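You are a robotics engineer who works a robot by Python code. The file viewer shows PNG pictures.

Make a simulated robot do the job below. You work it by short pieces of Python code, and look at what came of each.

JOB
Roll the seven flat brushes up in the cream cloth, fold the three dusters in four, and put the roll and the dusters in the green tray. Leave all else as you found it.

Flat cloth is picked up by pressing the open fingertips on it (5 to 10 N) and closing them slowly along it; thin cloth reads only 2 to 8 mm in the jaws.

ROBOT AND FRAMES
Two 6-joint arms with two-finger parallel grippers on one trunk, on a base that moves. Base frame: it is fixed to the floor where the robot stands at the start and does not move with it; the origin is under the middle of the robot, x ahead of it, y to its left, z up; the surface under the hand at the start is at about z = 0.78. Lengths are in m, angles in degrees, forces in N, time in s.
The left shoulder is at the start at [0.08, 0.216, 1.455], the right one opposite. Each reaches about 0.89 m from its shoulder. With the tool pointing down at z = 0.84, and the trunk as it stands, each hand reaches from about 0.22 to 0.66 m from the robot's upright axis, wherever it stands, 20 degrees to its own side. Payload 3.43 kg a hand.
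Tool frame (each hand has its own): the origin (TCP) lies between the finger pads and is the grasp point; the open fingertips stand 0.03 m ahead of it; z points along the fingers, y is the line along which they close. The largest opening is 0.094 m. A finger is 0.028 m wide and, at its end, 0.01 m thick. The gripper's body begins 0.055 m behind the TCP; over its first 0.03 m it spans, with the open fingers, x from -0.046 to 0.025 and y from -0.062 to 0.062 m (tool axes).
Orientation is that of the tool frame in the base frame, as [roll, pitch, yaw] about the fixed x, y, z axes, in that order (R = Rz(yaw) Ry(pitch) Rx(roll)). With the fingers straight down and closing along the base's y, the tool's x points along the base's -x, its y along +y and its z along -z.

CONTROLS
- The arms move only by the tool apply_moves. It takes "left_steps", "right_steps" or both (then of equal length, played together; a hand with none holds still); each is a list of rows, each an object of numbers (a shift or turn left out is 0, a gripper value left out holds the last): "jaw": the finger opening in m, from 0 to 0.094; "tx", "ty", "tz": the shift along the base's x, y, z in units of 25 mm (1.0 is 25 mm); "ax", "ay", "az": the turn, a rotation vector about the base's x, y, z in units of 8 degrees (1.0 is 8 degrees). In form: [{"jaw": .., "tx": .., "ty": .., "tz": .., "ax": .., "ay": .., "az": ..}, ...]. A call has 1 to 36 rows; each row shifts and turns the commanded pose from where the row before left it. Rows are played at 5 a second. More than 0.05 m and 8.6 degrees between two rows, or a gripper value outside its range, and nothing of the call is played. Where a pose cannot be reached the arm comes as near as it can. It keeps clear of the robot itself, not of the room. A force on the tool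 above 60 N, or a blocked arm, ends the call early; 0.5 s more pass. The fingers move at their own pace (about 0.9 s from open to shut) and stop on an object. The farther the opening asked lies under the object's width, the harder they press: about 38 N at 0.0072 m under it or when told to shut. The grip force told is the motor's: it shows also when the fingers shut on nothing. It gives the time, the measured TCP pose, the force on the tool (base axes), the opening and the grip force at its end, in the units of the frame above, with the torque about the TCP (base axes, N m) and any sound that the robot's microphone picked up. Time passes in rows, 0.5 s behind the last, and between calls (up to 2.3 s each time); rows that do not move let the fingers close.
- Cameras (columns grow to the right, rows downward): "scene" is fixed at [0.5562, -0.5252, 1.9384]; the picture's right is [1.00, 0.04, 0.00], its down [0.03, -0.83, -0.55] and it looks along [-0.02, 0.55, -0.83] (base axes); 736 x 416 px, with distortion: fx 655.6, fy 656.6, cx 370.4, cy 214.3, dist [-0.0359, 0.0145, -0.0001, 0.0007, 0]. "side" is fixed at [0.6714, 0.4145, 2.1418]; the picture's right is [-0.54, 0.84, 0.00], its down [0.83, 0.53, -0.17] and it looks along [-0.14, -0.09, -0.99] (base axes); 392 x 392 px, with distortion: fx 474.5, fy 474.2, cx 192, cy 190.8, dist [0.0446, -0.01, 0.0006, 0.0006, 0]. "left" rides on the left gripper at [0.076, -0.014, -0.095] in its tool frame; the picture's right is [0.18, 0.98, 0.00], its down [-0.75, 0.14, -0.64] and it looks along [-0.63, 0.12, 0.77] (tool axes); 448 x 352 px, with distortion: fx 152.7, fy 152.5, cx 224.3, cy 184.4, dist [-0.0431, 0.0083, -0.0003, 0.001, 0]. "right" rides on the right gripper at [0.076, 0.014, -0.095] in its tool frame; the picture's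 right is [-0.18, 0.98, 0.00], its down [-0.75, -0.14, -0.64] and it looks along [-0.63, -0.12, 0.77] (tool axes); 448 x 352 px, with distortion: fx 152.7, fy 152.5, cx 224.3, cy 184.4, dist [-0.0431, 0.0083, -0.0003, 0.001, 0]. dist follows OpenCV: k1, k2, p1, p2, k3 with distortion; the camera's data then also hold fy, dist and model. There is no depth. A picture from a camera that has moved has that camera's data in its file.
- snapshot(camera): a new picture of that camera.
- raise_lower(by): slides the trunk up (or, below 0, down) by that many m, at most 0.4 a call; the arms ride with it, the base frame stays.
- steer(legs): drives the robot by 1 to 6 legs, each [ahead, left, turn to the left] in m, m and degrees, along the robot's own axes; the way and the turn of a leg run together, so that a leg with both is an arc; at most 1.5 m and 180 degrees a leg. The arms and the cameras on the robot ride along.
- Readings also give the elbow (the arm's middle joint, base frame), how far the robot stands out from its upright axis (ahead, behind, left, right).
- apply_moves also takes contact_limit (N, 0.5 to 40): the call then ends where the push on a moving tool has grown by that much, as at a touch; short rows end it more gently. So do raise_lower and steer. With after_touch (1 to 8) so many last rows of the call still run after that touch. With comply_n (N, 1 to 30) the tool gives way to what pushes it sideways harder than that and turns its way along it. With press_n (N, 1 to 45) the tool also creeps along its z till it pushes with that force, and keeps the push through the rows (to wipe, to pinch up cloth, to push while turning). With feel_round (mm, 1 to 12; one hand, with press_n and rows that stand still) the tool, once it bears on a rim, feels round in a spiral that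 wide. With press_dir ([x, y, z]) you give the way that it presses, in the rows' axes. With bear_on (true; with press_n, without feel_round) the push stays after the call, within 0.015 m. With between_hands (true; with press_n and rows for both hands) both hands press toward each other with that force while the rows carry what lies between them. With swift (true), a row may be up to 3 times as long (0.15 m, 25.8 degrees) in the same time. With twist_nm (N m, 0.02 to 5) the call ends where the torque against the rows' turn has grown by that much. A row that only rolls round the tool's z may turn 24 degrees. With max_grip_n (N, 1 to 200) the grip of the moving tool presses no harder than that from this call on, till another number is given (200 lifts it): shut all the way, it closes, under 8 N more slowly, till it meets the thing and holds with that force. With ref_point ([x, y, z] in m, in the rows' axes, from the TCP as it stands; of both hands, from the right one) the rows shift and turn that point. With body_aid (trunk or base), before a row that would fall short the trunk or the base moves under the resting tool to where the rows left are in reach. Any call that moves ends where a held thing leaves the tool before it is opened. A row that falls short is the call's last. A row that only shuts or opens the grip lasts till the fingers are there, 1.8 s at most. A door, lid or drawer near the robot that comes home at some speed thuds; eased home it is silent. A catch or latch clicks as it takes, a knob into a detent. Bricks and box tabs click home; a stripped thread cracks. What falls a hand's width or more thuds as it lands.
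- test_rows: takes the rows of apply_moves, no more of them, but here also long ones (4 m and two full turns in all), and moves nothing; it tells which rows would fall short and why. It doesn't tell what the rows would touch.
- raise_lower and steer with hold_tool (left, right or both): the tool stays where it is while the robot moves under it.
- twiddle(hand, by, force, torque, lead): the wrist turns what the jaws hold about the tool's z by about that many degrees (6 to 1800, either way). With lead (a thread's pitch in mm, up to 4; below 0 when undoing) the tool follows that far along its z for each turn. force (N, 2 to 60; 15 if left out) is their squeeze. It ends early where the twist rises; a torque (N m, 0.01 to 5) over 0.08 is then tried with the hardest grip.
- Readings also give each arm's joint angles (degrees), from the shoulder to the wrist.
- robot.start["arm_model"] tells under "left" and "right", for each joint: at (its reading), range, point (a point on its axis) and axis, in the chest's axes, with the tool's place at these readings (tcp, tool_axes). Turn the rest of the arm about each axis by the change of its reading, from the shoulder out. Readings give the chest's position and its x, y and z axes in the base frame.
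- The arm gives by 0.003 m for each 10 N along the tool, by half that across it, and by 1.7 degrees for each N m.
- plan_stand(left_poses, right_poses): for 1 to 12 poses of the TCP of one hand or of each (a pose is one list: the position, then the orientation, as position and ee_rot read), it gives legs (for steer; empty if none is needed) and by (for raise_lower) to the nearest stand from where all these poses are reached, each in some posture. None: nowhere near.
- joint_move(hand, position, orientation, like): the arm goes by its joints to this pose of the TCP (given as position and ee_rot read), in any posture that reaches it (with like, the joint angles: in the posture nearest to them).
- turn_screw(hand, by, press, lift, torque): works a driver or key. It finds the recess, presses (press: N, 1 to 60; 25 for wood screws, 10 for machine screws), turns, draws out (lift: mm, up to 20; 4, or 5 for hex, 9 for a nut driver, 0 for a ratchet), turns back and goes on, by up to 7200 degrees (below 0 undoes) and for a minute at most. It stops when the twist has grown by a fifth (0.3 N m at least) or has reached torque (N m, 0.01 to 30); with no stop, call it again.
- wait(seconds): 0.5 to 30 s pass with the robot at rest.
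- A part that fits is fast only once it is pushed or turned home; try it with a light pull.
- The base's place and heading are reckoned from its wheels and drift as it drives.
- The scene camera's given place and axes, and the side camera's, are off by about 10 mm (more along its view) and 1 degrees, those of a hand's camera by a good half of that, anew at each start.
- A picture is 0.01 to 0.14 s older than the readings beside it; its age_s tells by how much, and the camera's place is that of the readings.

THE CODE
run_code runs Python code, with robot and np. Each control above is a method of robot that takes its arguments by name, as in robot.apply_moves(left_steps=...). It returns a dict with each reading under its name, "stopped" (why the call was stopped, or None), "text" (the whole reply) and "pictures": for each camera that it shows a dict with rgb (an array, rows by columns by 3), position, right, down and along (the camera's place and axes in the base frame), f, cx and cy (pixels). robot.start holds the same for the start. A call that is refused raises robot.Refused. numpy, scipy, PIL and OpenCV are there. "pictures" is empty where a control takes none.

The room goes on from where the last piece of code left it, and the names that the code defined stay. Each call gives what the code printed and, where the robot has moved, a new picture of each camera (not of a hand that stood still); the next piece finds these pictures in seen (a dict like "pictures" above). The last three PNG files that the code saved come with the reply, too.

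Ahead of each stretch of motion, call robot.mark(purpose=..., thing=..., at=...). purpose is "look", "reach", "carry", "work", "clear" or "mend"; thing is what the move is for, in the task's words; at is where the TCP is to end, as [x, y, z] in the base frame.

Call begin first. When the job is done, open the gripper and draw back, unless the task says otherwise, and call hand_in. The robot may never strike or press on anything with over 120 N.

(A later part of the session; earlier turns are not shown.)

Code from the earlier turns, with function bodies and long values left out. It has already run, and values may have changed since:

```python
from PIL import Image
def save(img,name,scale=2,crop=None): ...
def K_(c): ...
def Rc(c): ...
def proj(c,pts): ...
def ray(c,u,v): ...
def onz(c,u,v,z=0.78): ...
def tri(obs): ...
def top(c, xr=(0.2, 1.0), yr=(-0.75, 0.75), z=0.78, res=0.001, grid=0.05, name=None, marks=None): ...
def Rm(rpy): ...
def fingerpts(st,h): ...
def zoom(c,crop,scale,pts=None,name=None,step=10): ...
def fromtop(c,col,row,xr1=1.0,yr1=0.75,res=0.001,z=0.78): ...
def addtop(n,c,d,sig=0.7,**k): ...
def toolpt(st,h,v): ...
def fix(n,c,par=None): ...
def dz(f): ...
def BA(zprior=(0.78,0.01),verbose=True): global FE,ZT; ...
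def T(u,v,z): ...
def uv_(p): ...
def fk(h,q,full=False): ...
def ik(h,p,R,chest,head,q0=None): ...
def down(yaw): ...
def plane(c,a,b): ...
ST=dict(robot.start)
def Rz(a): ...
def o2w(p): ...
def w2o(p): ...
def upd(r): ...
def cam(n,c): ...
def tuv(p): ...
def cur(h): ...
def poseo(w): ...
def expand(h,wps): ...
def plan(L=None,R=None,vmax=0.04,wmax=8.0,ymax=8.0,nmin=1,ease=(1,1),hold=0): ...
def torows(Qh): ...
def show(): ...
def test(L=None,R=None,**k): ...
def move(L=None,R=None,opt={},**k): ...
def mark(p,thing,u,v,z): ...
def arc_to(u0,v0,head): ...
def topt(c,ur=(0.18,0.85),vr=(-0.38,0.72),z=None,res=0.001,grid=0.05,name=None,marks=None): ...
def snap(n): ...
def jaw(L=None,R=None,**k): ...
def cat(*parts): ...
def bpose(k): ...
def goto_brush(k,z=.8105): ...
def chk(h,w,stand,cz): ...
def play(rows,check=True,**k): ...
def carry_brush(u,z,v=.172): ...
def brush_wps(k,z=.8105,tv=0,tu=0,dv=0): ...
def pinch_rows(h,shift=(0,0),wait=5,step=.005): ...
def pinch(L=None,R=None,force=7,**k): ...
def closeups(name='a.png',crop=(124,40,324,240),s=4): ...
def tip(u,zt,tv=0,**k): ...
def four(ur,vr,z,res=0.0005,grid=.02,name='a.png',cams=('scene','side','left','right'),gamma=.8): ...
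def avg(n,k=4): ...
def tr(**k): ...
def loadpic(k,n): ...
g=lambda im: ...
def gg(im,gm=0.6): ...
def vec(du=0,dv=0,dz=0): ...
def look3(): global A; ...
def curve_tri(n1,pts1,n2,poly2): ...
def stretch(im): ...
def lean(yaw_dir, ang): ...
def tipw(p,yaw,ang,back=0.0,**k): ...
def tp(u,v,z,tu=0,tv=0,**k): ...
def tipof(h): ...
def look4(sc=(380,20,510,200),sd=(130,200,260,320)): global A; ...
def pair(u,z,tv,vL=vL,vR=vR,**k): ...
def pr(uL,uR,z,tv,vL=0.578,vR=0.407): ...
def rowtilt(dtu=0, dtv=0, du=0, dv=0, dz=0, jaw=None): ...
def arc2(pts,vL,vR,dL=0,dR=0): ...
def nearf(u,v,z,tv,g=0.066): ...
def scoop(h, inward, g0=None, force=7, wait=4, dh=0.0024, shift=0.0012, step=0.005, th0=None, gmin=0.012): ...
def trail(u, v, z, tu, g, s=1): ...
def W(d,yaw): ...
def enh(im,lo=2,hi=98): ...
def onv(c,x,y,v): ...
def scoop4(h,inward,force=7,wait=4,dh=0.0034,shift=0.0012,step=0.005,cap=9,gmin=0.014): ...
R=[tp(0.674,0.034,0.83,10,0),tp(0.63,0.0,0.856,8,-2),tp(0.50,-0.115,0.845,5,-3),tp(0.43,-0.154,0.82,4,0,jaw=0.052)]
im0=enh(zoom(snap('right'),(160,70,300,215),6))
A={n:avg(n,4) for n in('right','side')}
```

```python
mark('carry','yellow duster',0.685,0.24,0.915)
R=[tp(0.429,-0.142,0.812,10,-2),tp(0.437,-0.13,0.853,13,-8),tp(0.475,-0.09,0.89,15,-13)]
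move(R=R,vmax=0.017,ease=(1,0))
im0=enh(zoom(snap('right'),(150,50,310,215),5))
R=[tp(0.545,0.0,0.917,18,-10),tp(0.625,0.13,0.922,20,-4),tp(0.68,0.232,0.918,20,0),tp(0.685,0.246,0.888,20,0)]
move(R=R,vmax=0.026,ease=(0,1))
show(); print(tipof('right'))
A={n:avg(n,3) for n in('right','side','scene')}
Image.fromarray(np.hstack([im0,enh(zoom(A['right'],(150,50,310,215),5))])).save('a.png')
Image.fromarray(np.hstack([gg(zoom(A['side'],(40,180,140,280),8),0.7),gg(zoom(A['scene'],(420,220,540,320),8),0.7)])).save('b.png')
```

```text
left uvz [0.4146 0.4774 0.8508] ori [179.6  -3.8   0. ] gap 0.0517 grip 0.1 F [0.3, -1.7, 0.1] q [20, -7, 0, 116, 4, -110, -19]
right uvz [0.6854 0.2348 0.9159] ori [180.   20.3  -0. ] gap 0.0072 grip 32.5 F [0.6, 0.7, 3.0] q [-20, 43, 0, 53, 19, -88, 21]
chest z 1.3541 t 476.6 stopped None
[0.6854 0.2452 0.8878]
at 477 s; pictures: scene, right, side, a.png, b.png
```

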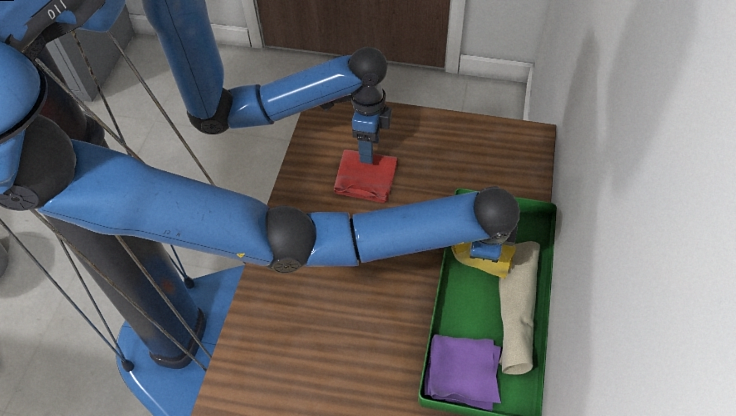

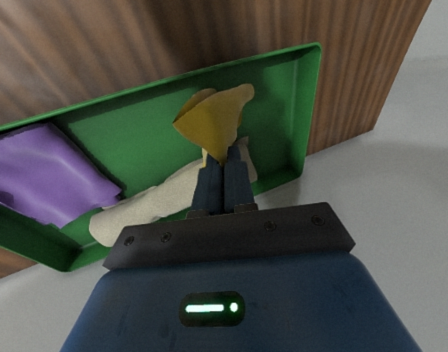

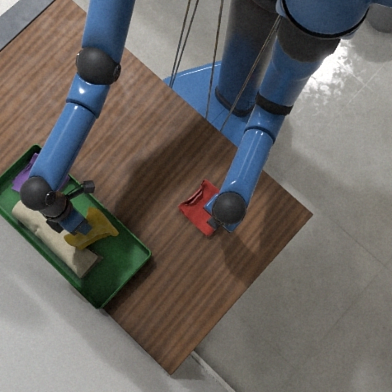

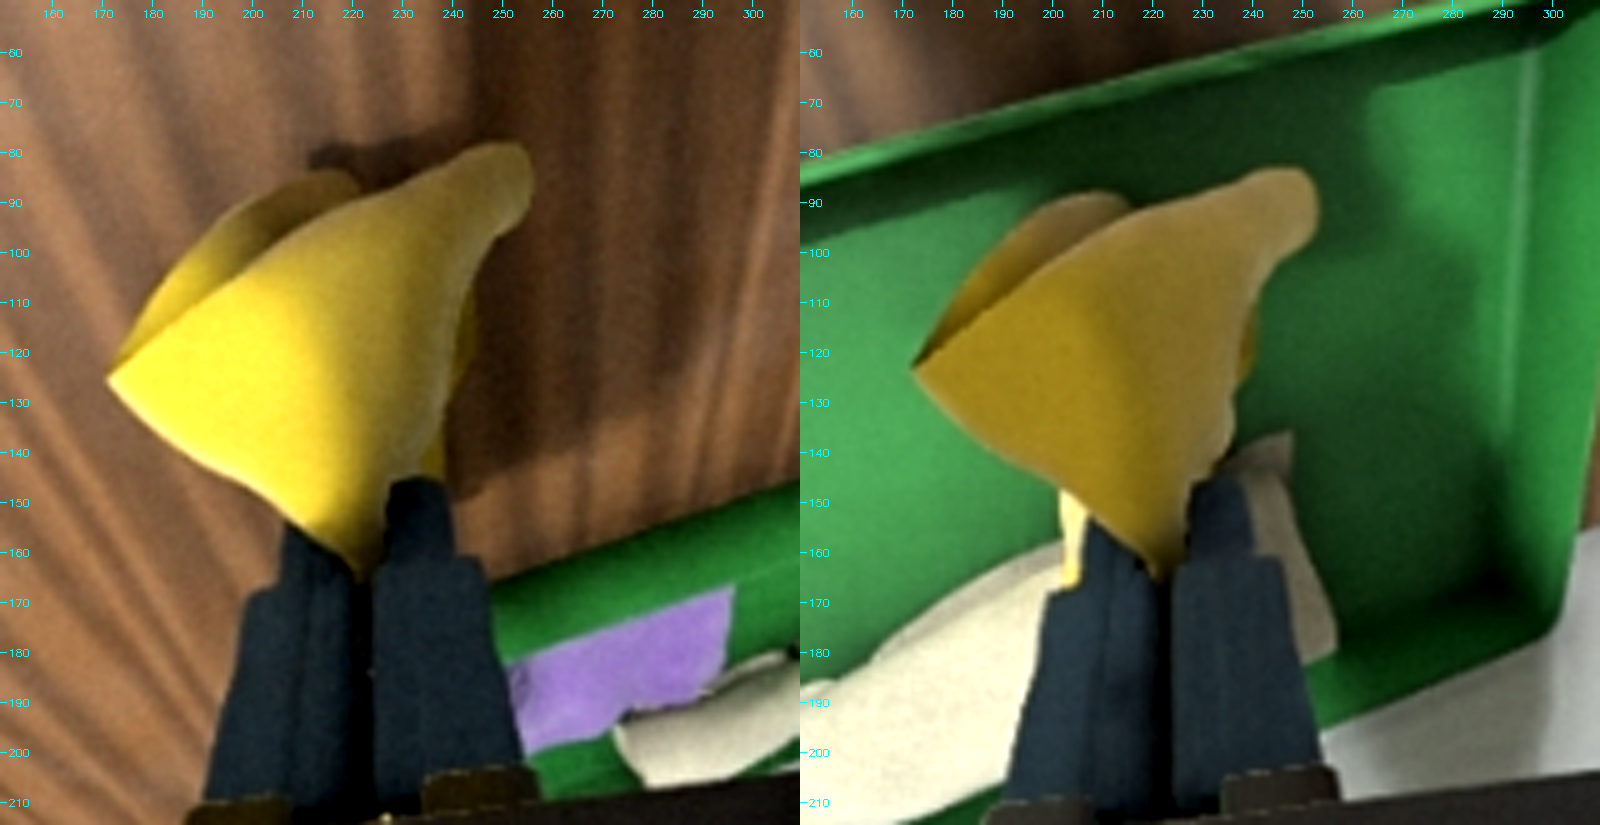

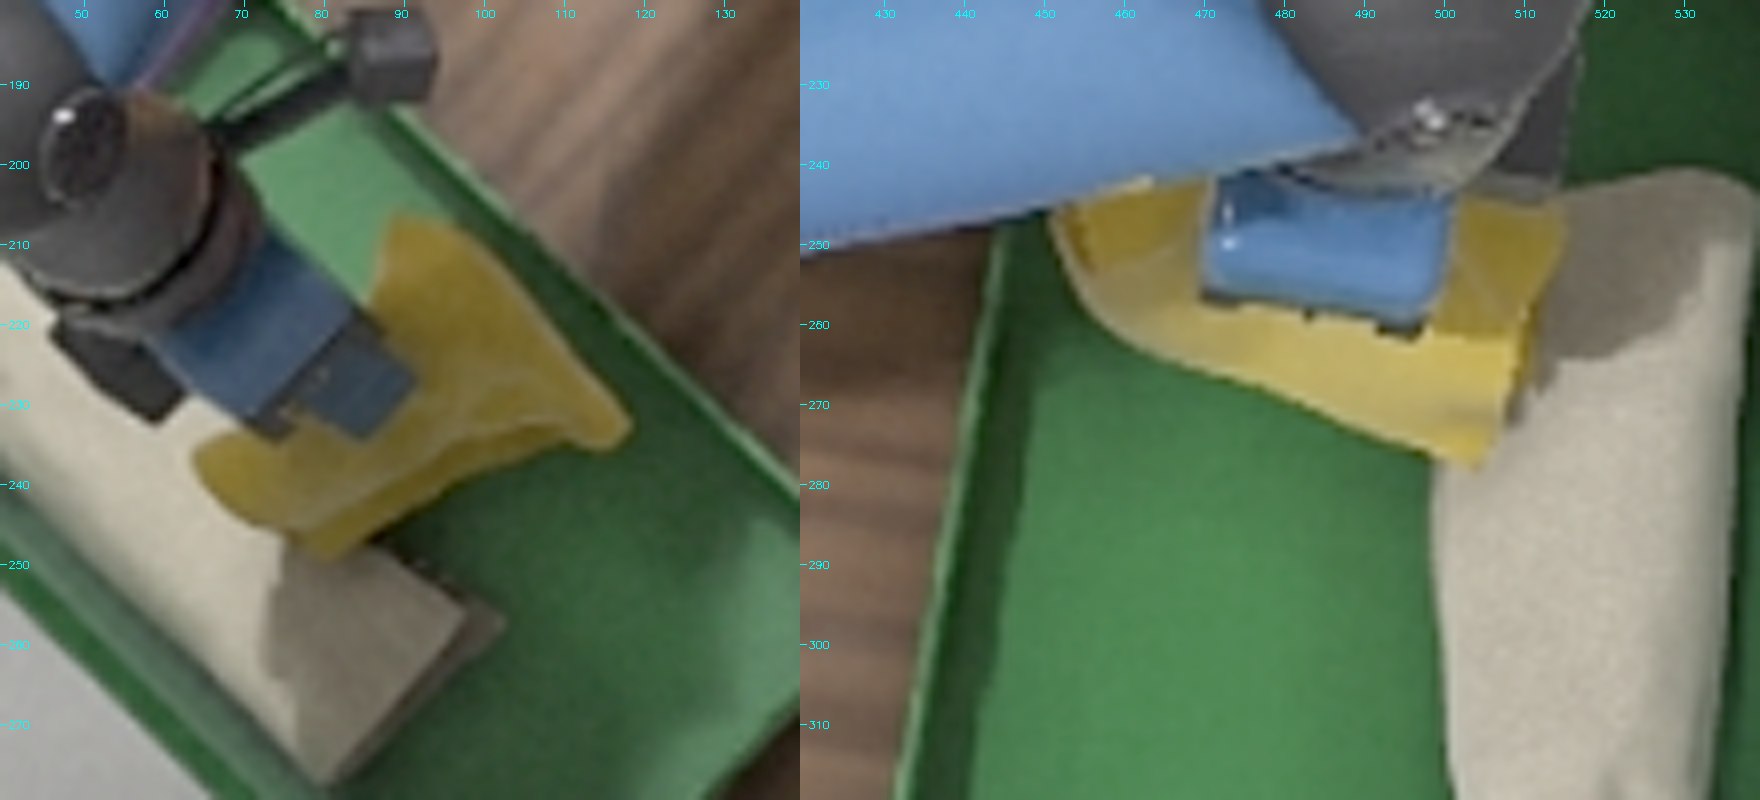

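```python
A={n:avg(n,6) for n in('right','side','scene')}
for z in(0.795,0.805,0.815):
    print(z,'scene far',np.round(tuv(onz(A['scene'],504,277,z)),3),'scene near',np.round(tuv(onz(A['scene'],458,262,z)),3),'| right lower near',np.round(tuv(onz(A['right'],213,89,z)),3),'right top near',np.round(tuv(onz(A['right'],251,85,z)),3),'right far',np.round(tuv(onz(A['right'],202,166,z)),3),'| side',np.round(tuv(onz(A['side'],118,233,z)),3),np.round(tuv(onz(A['side'],80,249,z)),3))
print(tr(right=(251,85),side=(118,233)))
```

```text
0.795 scene far [0.739 0.236 0.795] scene near [0.646 0.252 0.795] | right lower near [0.637 0.273 0.795] right top near [0.645 0.327 0.795] right far [0.738 0.229 0.795] | side [0.641 0.303 0.795] [0.745 0.257 0.795]
0.805 scene far [0.738 0.23  0.805] scene near [0.646 0.246 0.805] | right lower near [0.636 0.271 0.805] right top near [0.643 0.321 0.805] right far [0.732 0.228 0.805] | side [0.64  0.305 0.805] [0.743 0.259 0.805]
0.815 scene far [0.737 0.225 0.815] scene near [0.646 0.24  0.815] | right lower near [0.635 0.268 0.815] right top near [0.642 0.316 0.815] right far [0.726 0.228 0.815] | side [0.64  0.306 0.815] [0.742 0.261 0.815]
(array([0.6392, 0.3086, 0.8294]), [array([ 0., -0.]), array([-0.,  0.])])
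at 477 s; pictures: none, as the robot has not moved
```

```python
mark('carry','yellow duster',0.686,0.152,0.83)
R=[tp(u,v,z,tu,-1) for u,v,z,tu in[(0.685,0.262,0.90,20),(0.685,0.278,0.897,20),(0.6855,0.270,0.883,20),(0.686,0.246,0.869,20),(0.686,0.218,0.859,21),(0.686,0.19,0.84,22),(0.686,0.169,0.817,22),(0.686,0.163,0.803,22)]]
move(R=R,vmax=0.013)
show(); print(tipof('right'))
A={n:avg(n,3) for n in('right','side','scene')}
Image.fromarray(enh(zoom(A['right'],(150,50,330,215),6))).save('a.png')
four((0.60,0.80),(0.08,0.32),0.79,res=0.0004,grid=0.02,name='b.png',cams=('scene','side','right'))
```

```text
left uvz [0.4147 0.4775 0.8508] ori [179.6  -3.8   0. ] gap 0.0517 grip 0.0 F [0.2, -1.5, -0.1] q [20, -7, 0, 116, 4, -110, -19]
right uvz [0.6855 0.1517 0.8309] ori [180.   21.8  -0.9] gap 0.0072 grip 32.6 F [0.9, -0.7, 0.3] q [-12, 38, 0, 45, 22, -79, 9]
chest z 1.3541 t 480.6 stopped None
[0.686  0.1629 0.803 ]
at 481 s; pictures: scene, right, side, a.png, b.png
```

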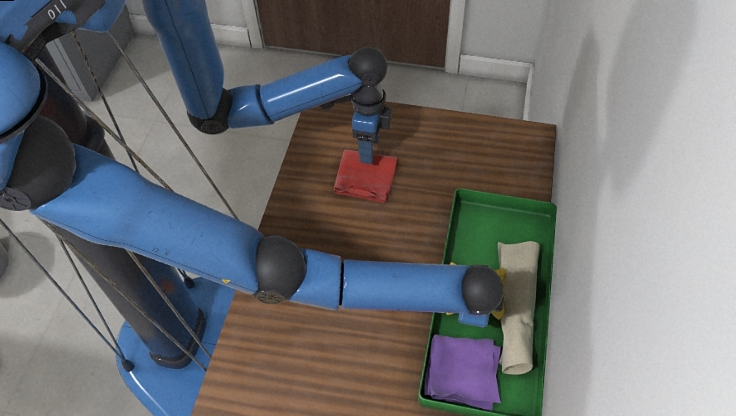

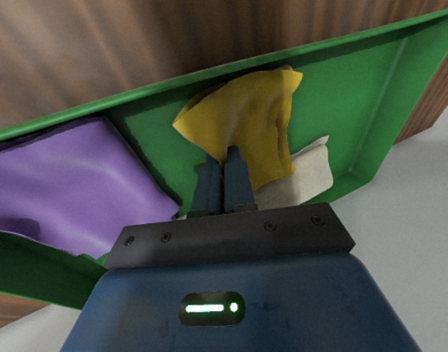

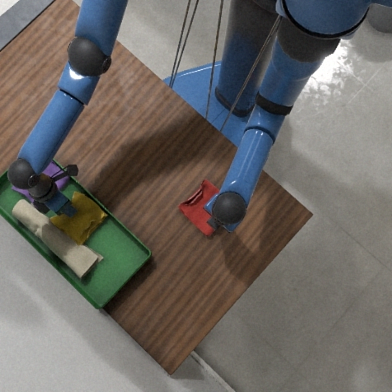

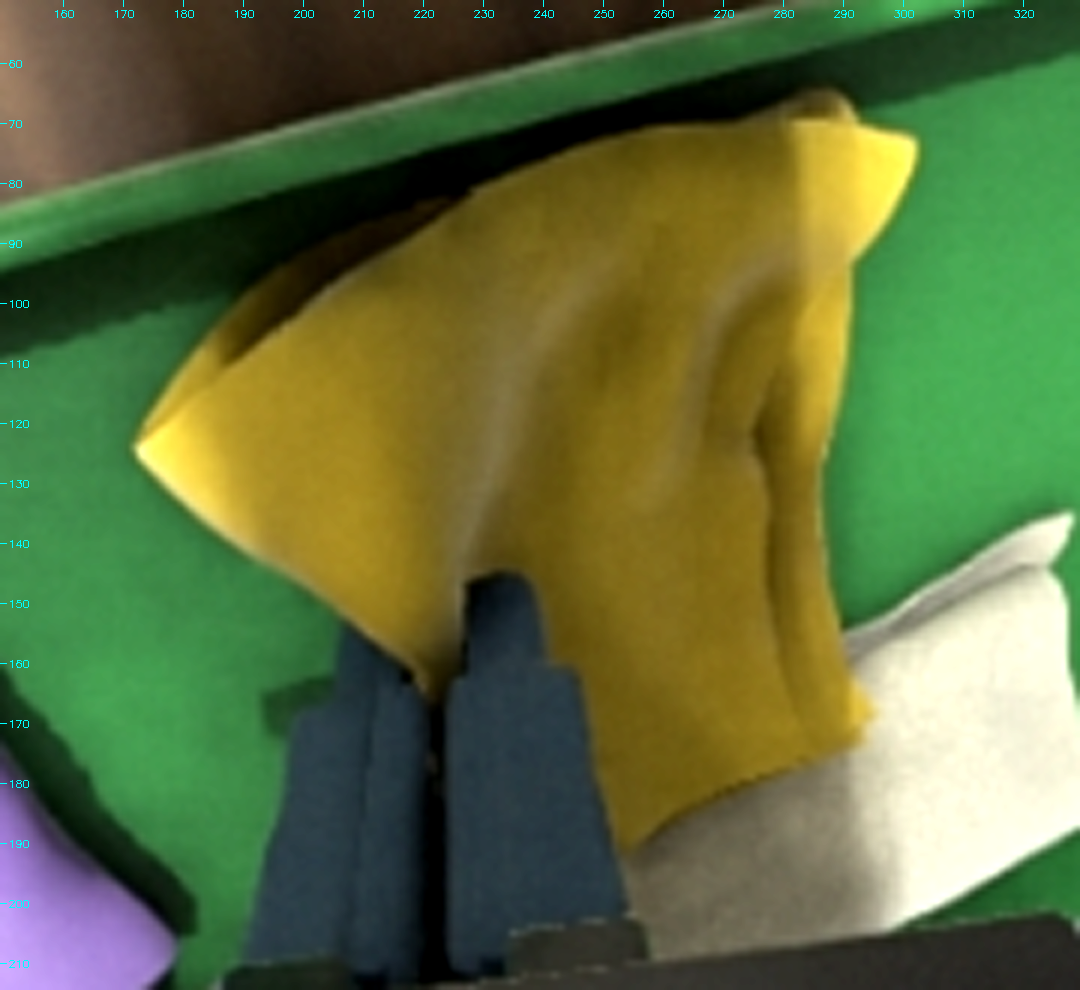

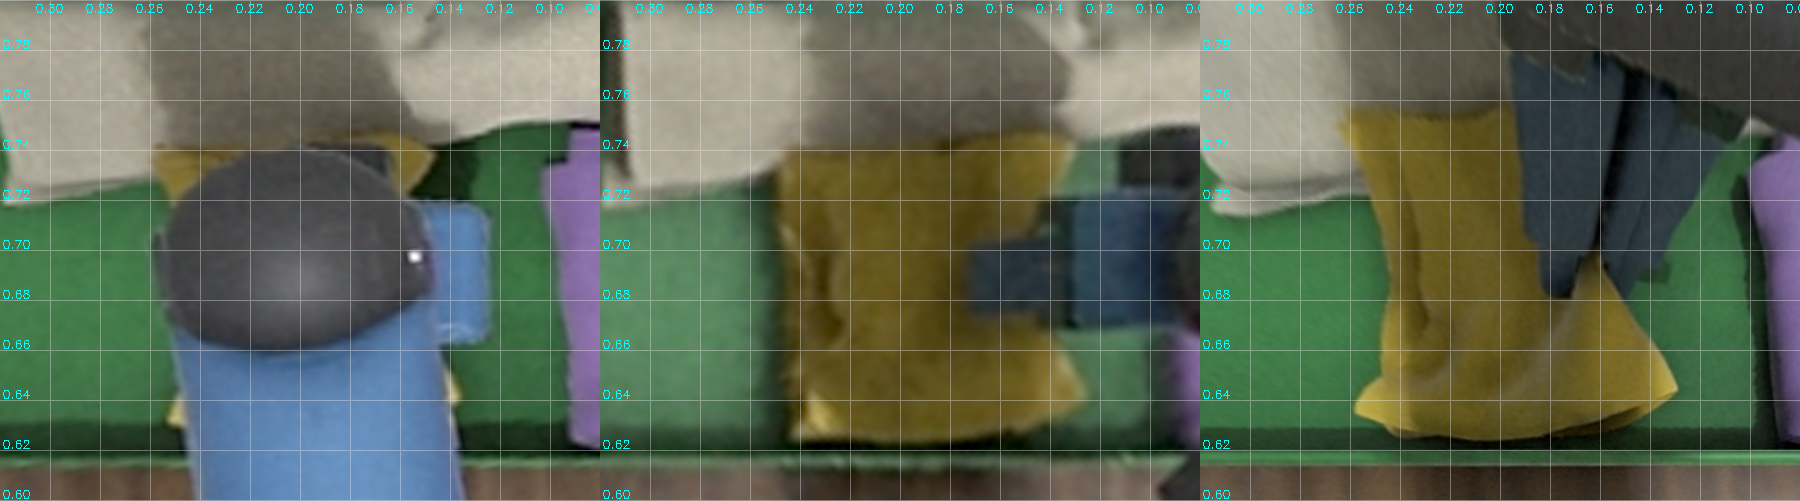

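```python
mark('clear','yellow duster',0.686,0.138,0.86)
R=[trail(0.686,v,z,tu,g,s=-1) for v,z,tu,g in[(0.1665,0.8055,16,0.022),(0.1665,0.808,10,0.04),(0.1665,0.813,5,0.053),(0.165,0.83,2,0.054)]]
move(R=R,vmax=0.012)
show(); print(tipof('right'))
A={n:avg(n,3) for n in('right','side','scene')}
Image.fromarray(enh(zoom(A['right'],(150,50,330,215),6))).save('a.png')
four((0.60,0.80),(0.08,0.32),0.79,res=0.0004,grid=0.02,name='b.png',cams=('scene','side','right'))
```

```text
left uvz [0.4147 0.4775 0.8508] ori [179.6  -3.8   0. ] gap 0.0517 grip 0.0 F [0.4, -1.5, -0.2] q [20, -7, 0, 116, 4, -110, -19]
right uvz [0.6856 0.1372 0.859 ] ori [179.8   2.2  -0.2] gap 0.0536 grip 0.0 F [1.6, -1.7, 1.4] q [-17, 41, 0, 49, 2, -89, 17]
chest z 1.3541 t 482.3 stopped None
[0.6857 0.1384 0.829 ]
at 482 s; pictures: scene, right, side, a.png, b.png
```

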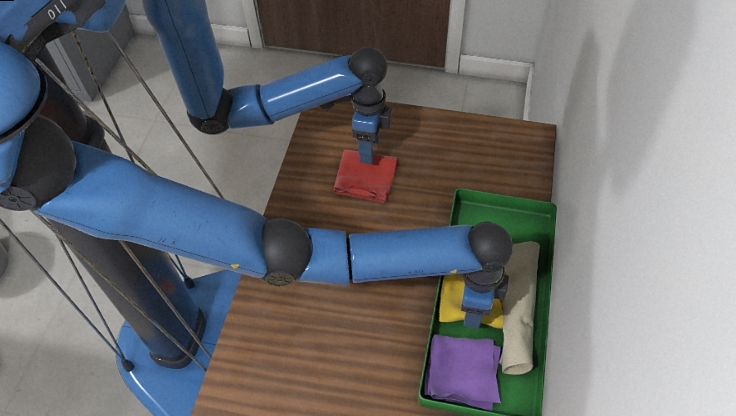

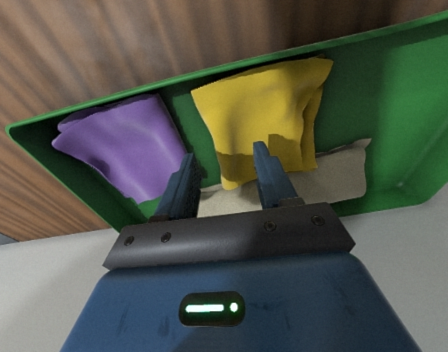

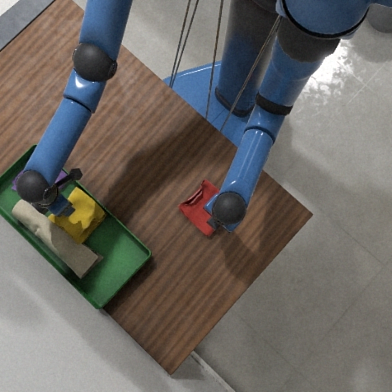

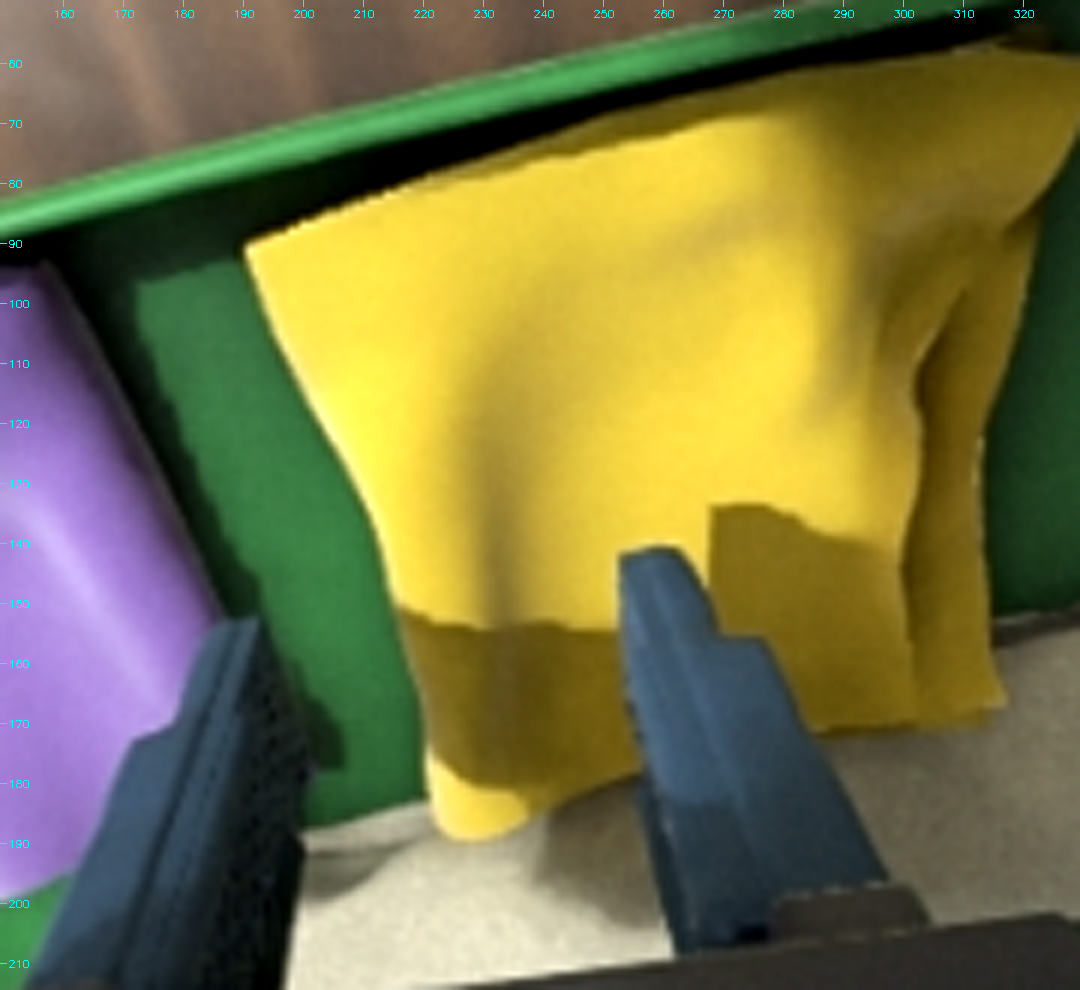

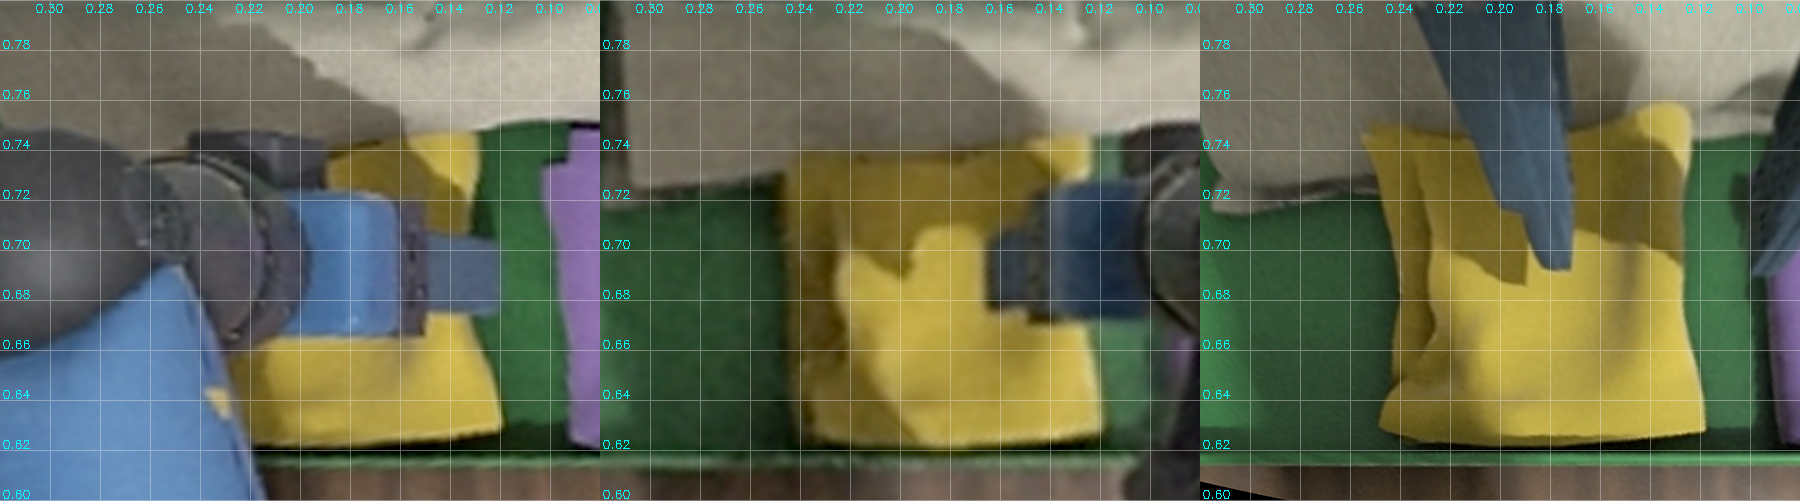

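```python
mark('work','yellow duster',0.686,0.173,0.823)
R=[trail(0.686,v,z,tu,g,s=1) for v,z,tu,g in[(0.146,0.815,6,0.054),(0.15,0.803,8,0.054),(0.15,0.7885,8,0.054)]]
move(R=R,vmax=0.012,opt=dict(contact_limit=6))
print(tipof('right'),ST['right_contact_force'])
mark('clear','yellow duster',0.47,-0.08,0.92)
R=[tp(0.685,0.175,0.835,6,0),tp(0.62,0.09,0.875,3,-6),tp(0.49,-0.07,0.885,0,-16,jaw=0.07)]
move(R=R,vmax=0.04)
mark('reach','red duster',0.414,0.467,0.813)
move(L=[tp(0.414,0.4727,0.787,-3.8,0,yaw=180)],vmax=0.016)
show(); print(tipof('left'))
Image.fromarray(enh(gg(zoom(snap('left'),(130,70,300,215),6),0.7))).save('a.png')
four((0.60,0.84),(-0.06,0.42),0.792,res=0.0006,grid=0.02,name='b.png',cams=('scene','side'))
```

```text
[0.6862 0.1765 0.7929] [1.0, 0.1, 3.3]
left uvz [0.4142 0.4752 0.8166] ori [180.1  -3.8  -0. ] gap 0.0517 grip 0.2 F [1.0, -0.3, 0.7] q [19, -8, 0, 110, 4, -104, -18]
right uvz [ 0.4816 -0.0696  0.9133] ori [179.9   0.2 -16. ] gap 0.0684 grip 0.0 F [1.1, 1.1, 0.4] q [5, -6, 0, 124, 2, -103, -5]
chest z 1.3541 t 488.9 stopped None
[0.4142 0.4732 0.7867]
at 489 s; pictures: scene, right, left, side, a.png, b.png
```

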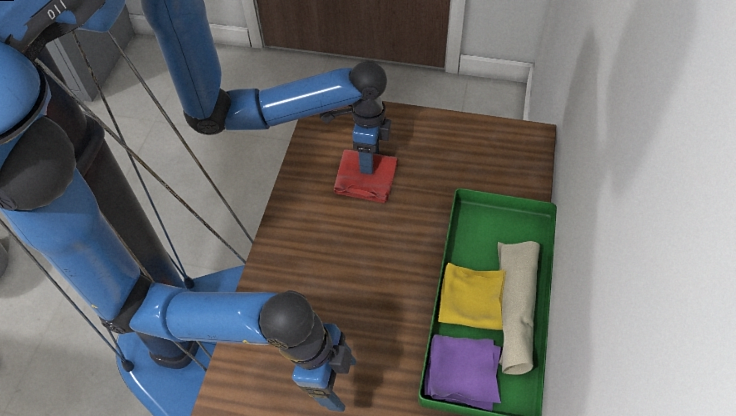

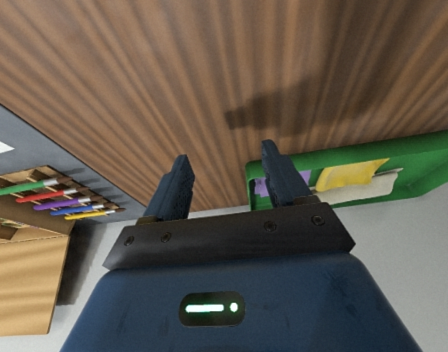

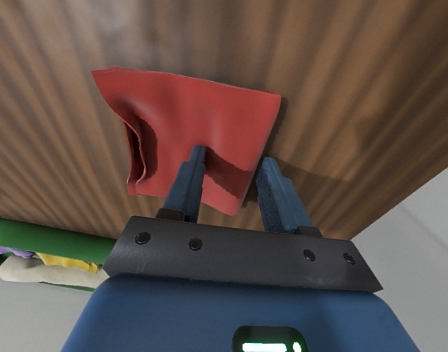

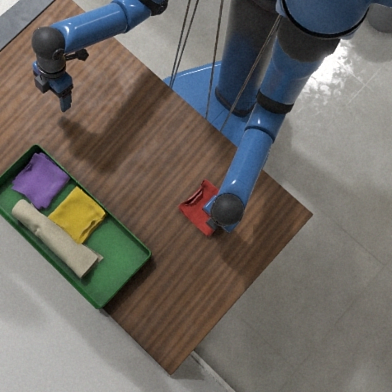

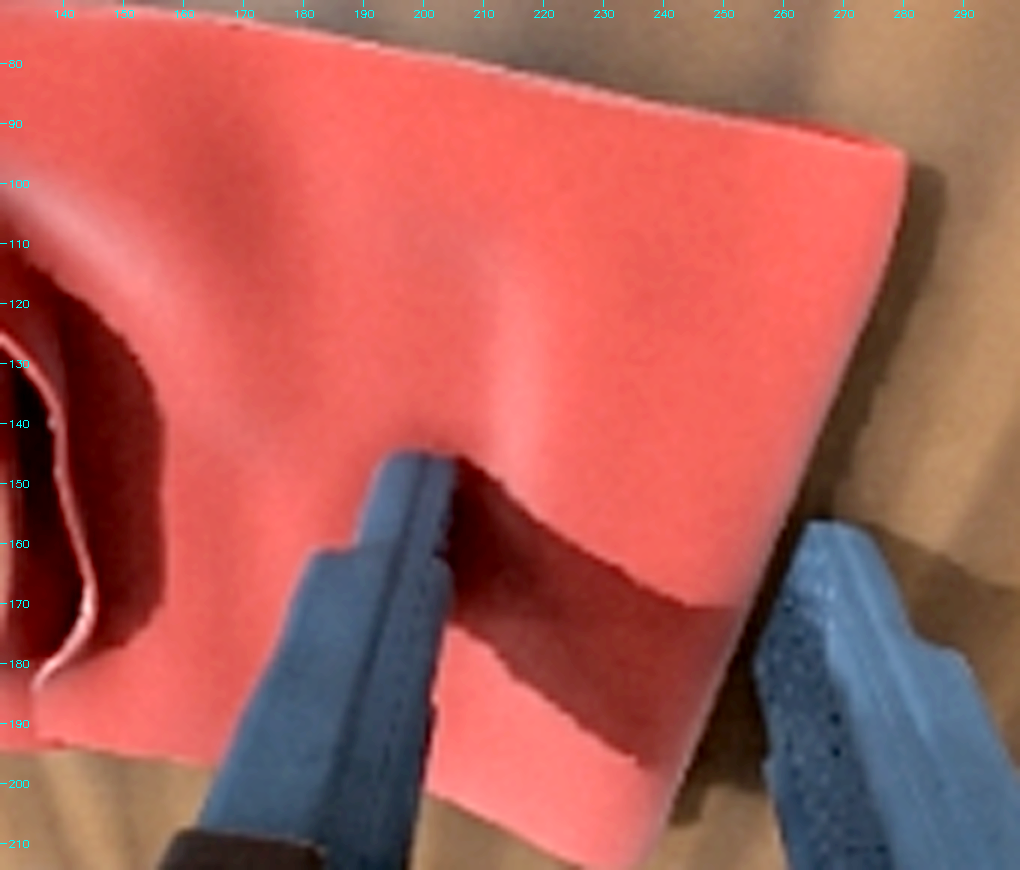

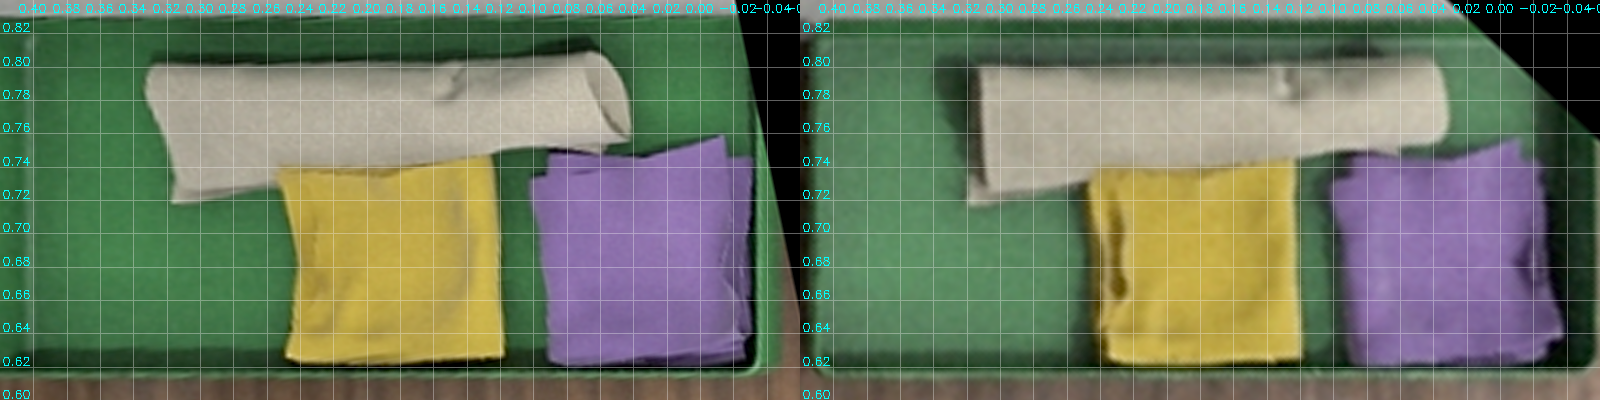

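```python
scoop4('left',(0,-1))
show(); print(tipof('left'))
A={n:avg(n,4) for n in('left','scene')}
Image.fromarray(enh(gg(zoom(A['left'],(110,60,300,215),6),0.7))).save('a.png')
four((0.32,0.52),(0.34,0.54),0.787,res=0.0004,grid=0.02,name='b.png',cams=('scene','left'))
```

```text
left uvz [0.4141 0.4684 0.812 ] ori [180.5  -9.   -0.1] gap 0.0095 grip 31.6 F [-1.9, 1.8, 6.2] q [22, -8, 0, 109, 9, -104, -19]
right uvz [ 0.4812 -0.0697  0.9134] ori [179.8   0.1 -16. ] gap 0.0684 grip 0.2 F [1.0, 1.3, 0.5] q [5, -6, 0, 124, 2, -103, -5]
chest z 1.3541 t 492.1 stopped None
[0.4142 0.4637 0.7824]
at 492 s; pictures: scene, left, side, a.png, b.png
```

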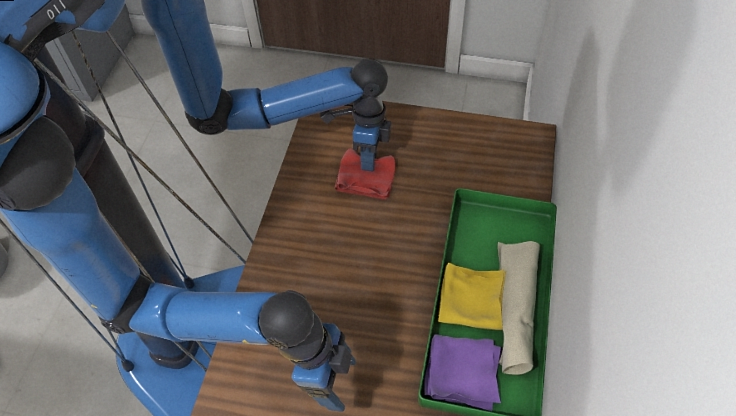

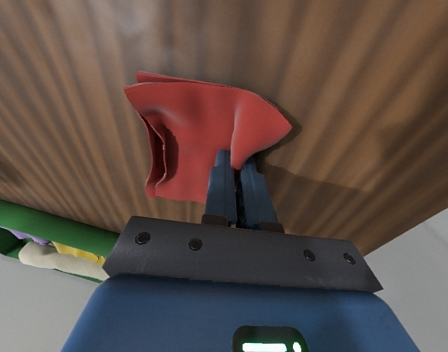

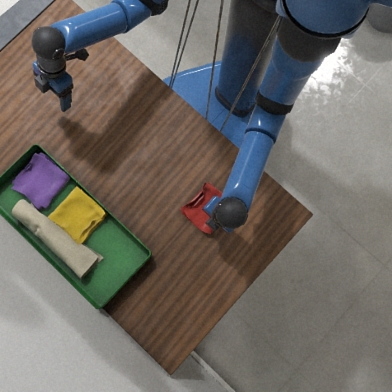

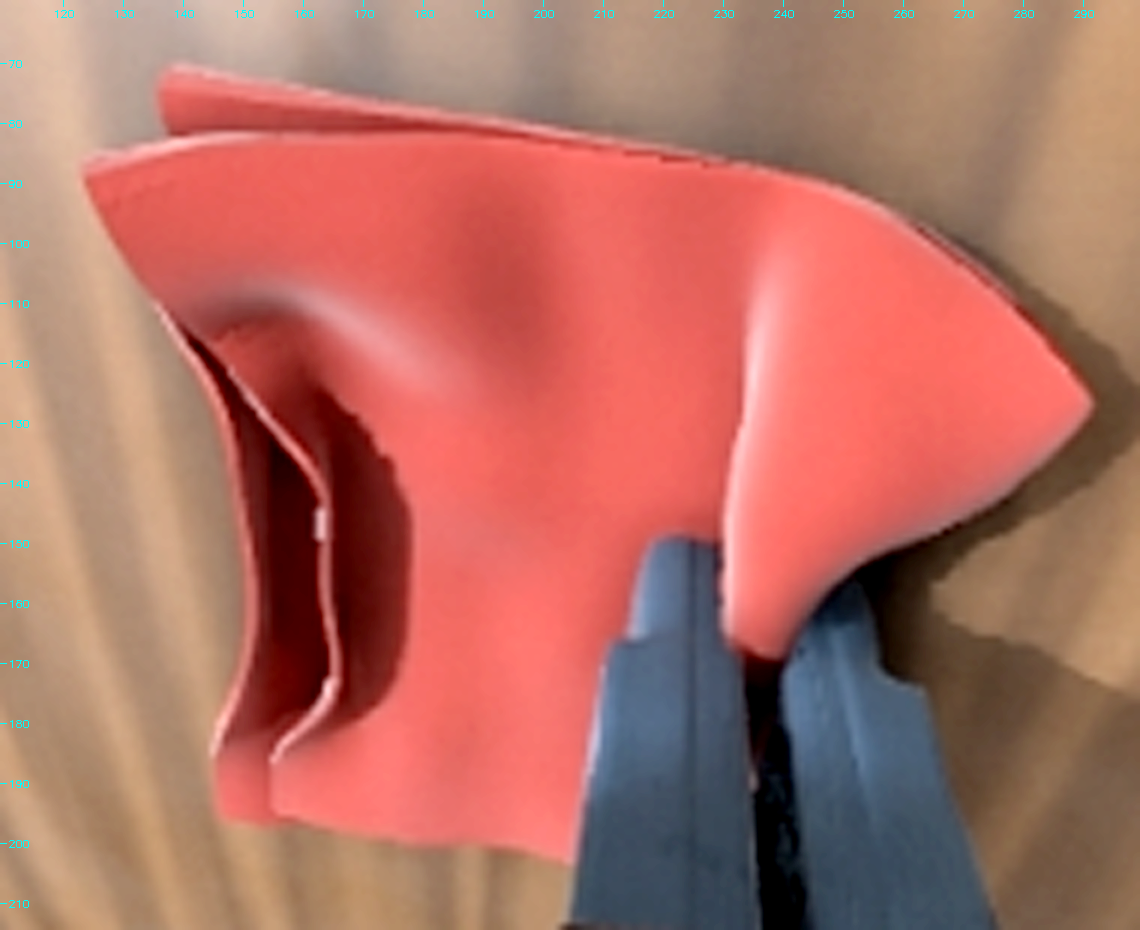

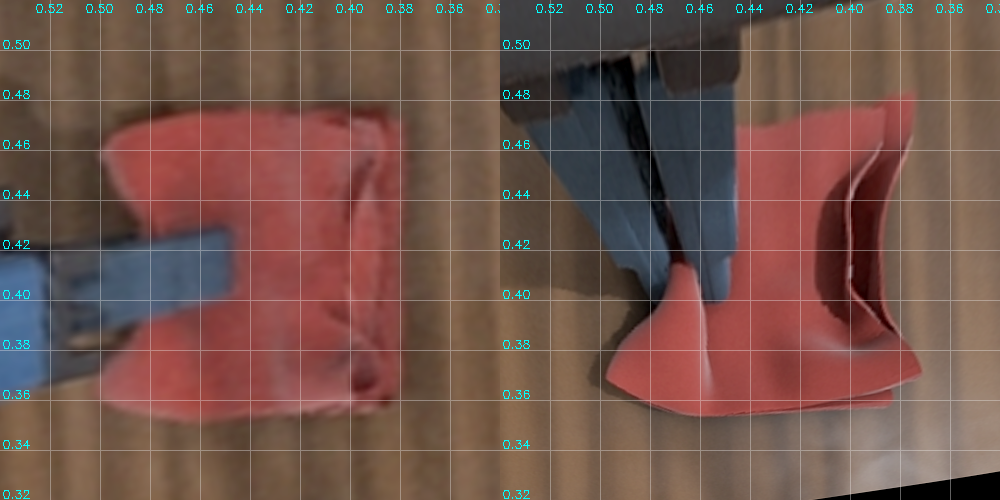

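```python
mark('carry','red duster',0.684,0.258,0.925)
L=[tp(0.415,0.461,0.812,-10,-2),tp(0.423,0.45,0.853,-12,-9),tp(0.462,0.415,0.89,-13,-14)]
move(L=L,vmax=0.017,ease=(1,0))
im0=enh(gg(zoom(snap('left'),(150,50,310,215),5),0.7))
L=[tp(0.54,0.345,0.918,-14,-11),tp(0.625,0.272,0.922,-13,-5),tp(0.677,0.243,0.919,-12,-1),tp(0.684,0.25,0.90,-12,0)]
move(L=L,vmax=0.024,ease=(0,1))
show(); print(tipof('left'))
A={n:avg(n,3) for n in('left','side','scene')}
Image.fromarray(np.hstack([im0,enh(gg(zoom(A['left'],(150,50,310,215),5),0.7))])).save('a.png')
Image.fromarray(np.hstack([gg(zoom(A['side'],(40,180,140,280),8),0.7),gg(zoom(A['scene'],(420,210,540,310),8),0.7)])).save('b.png')
Image.fromarray(topt(A['left'],ur=(0.58,0.84),vr=(0.2,0.46),res=0.0004,z=0.821,grid=0.02)).save('c.png')
```

```text
left uvz [0.6838 0.2564 0.9294] ori [180.2 -12.   -0.1] gap 0.0091 grip 30.2 F [-1.4, -1.4, 0.6] q [-9, 36, 0, 68, 12, -102, 12]
right uvz [ 0.4816 -0.0697  0.9132] ori [179.8   0.1 -16. ] gap 0.0684 grip 0.1 F [0.4, -1.0, 1.1] q [5, -6, 0, 124, 2, -103, -5]
chest z 1.3541 t 497.9 stopped None
[0.6839 0.2502 0.9001]
at 498 s; pictures: scene, left, side, a.png, b.png, c.png
```

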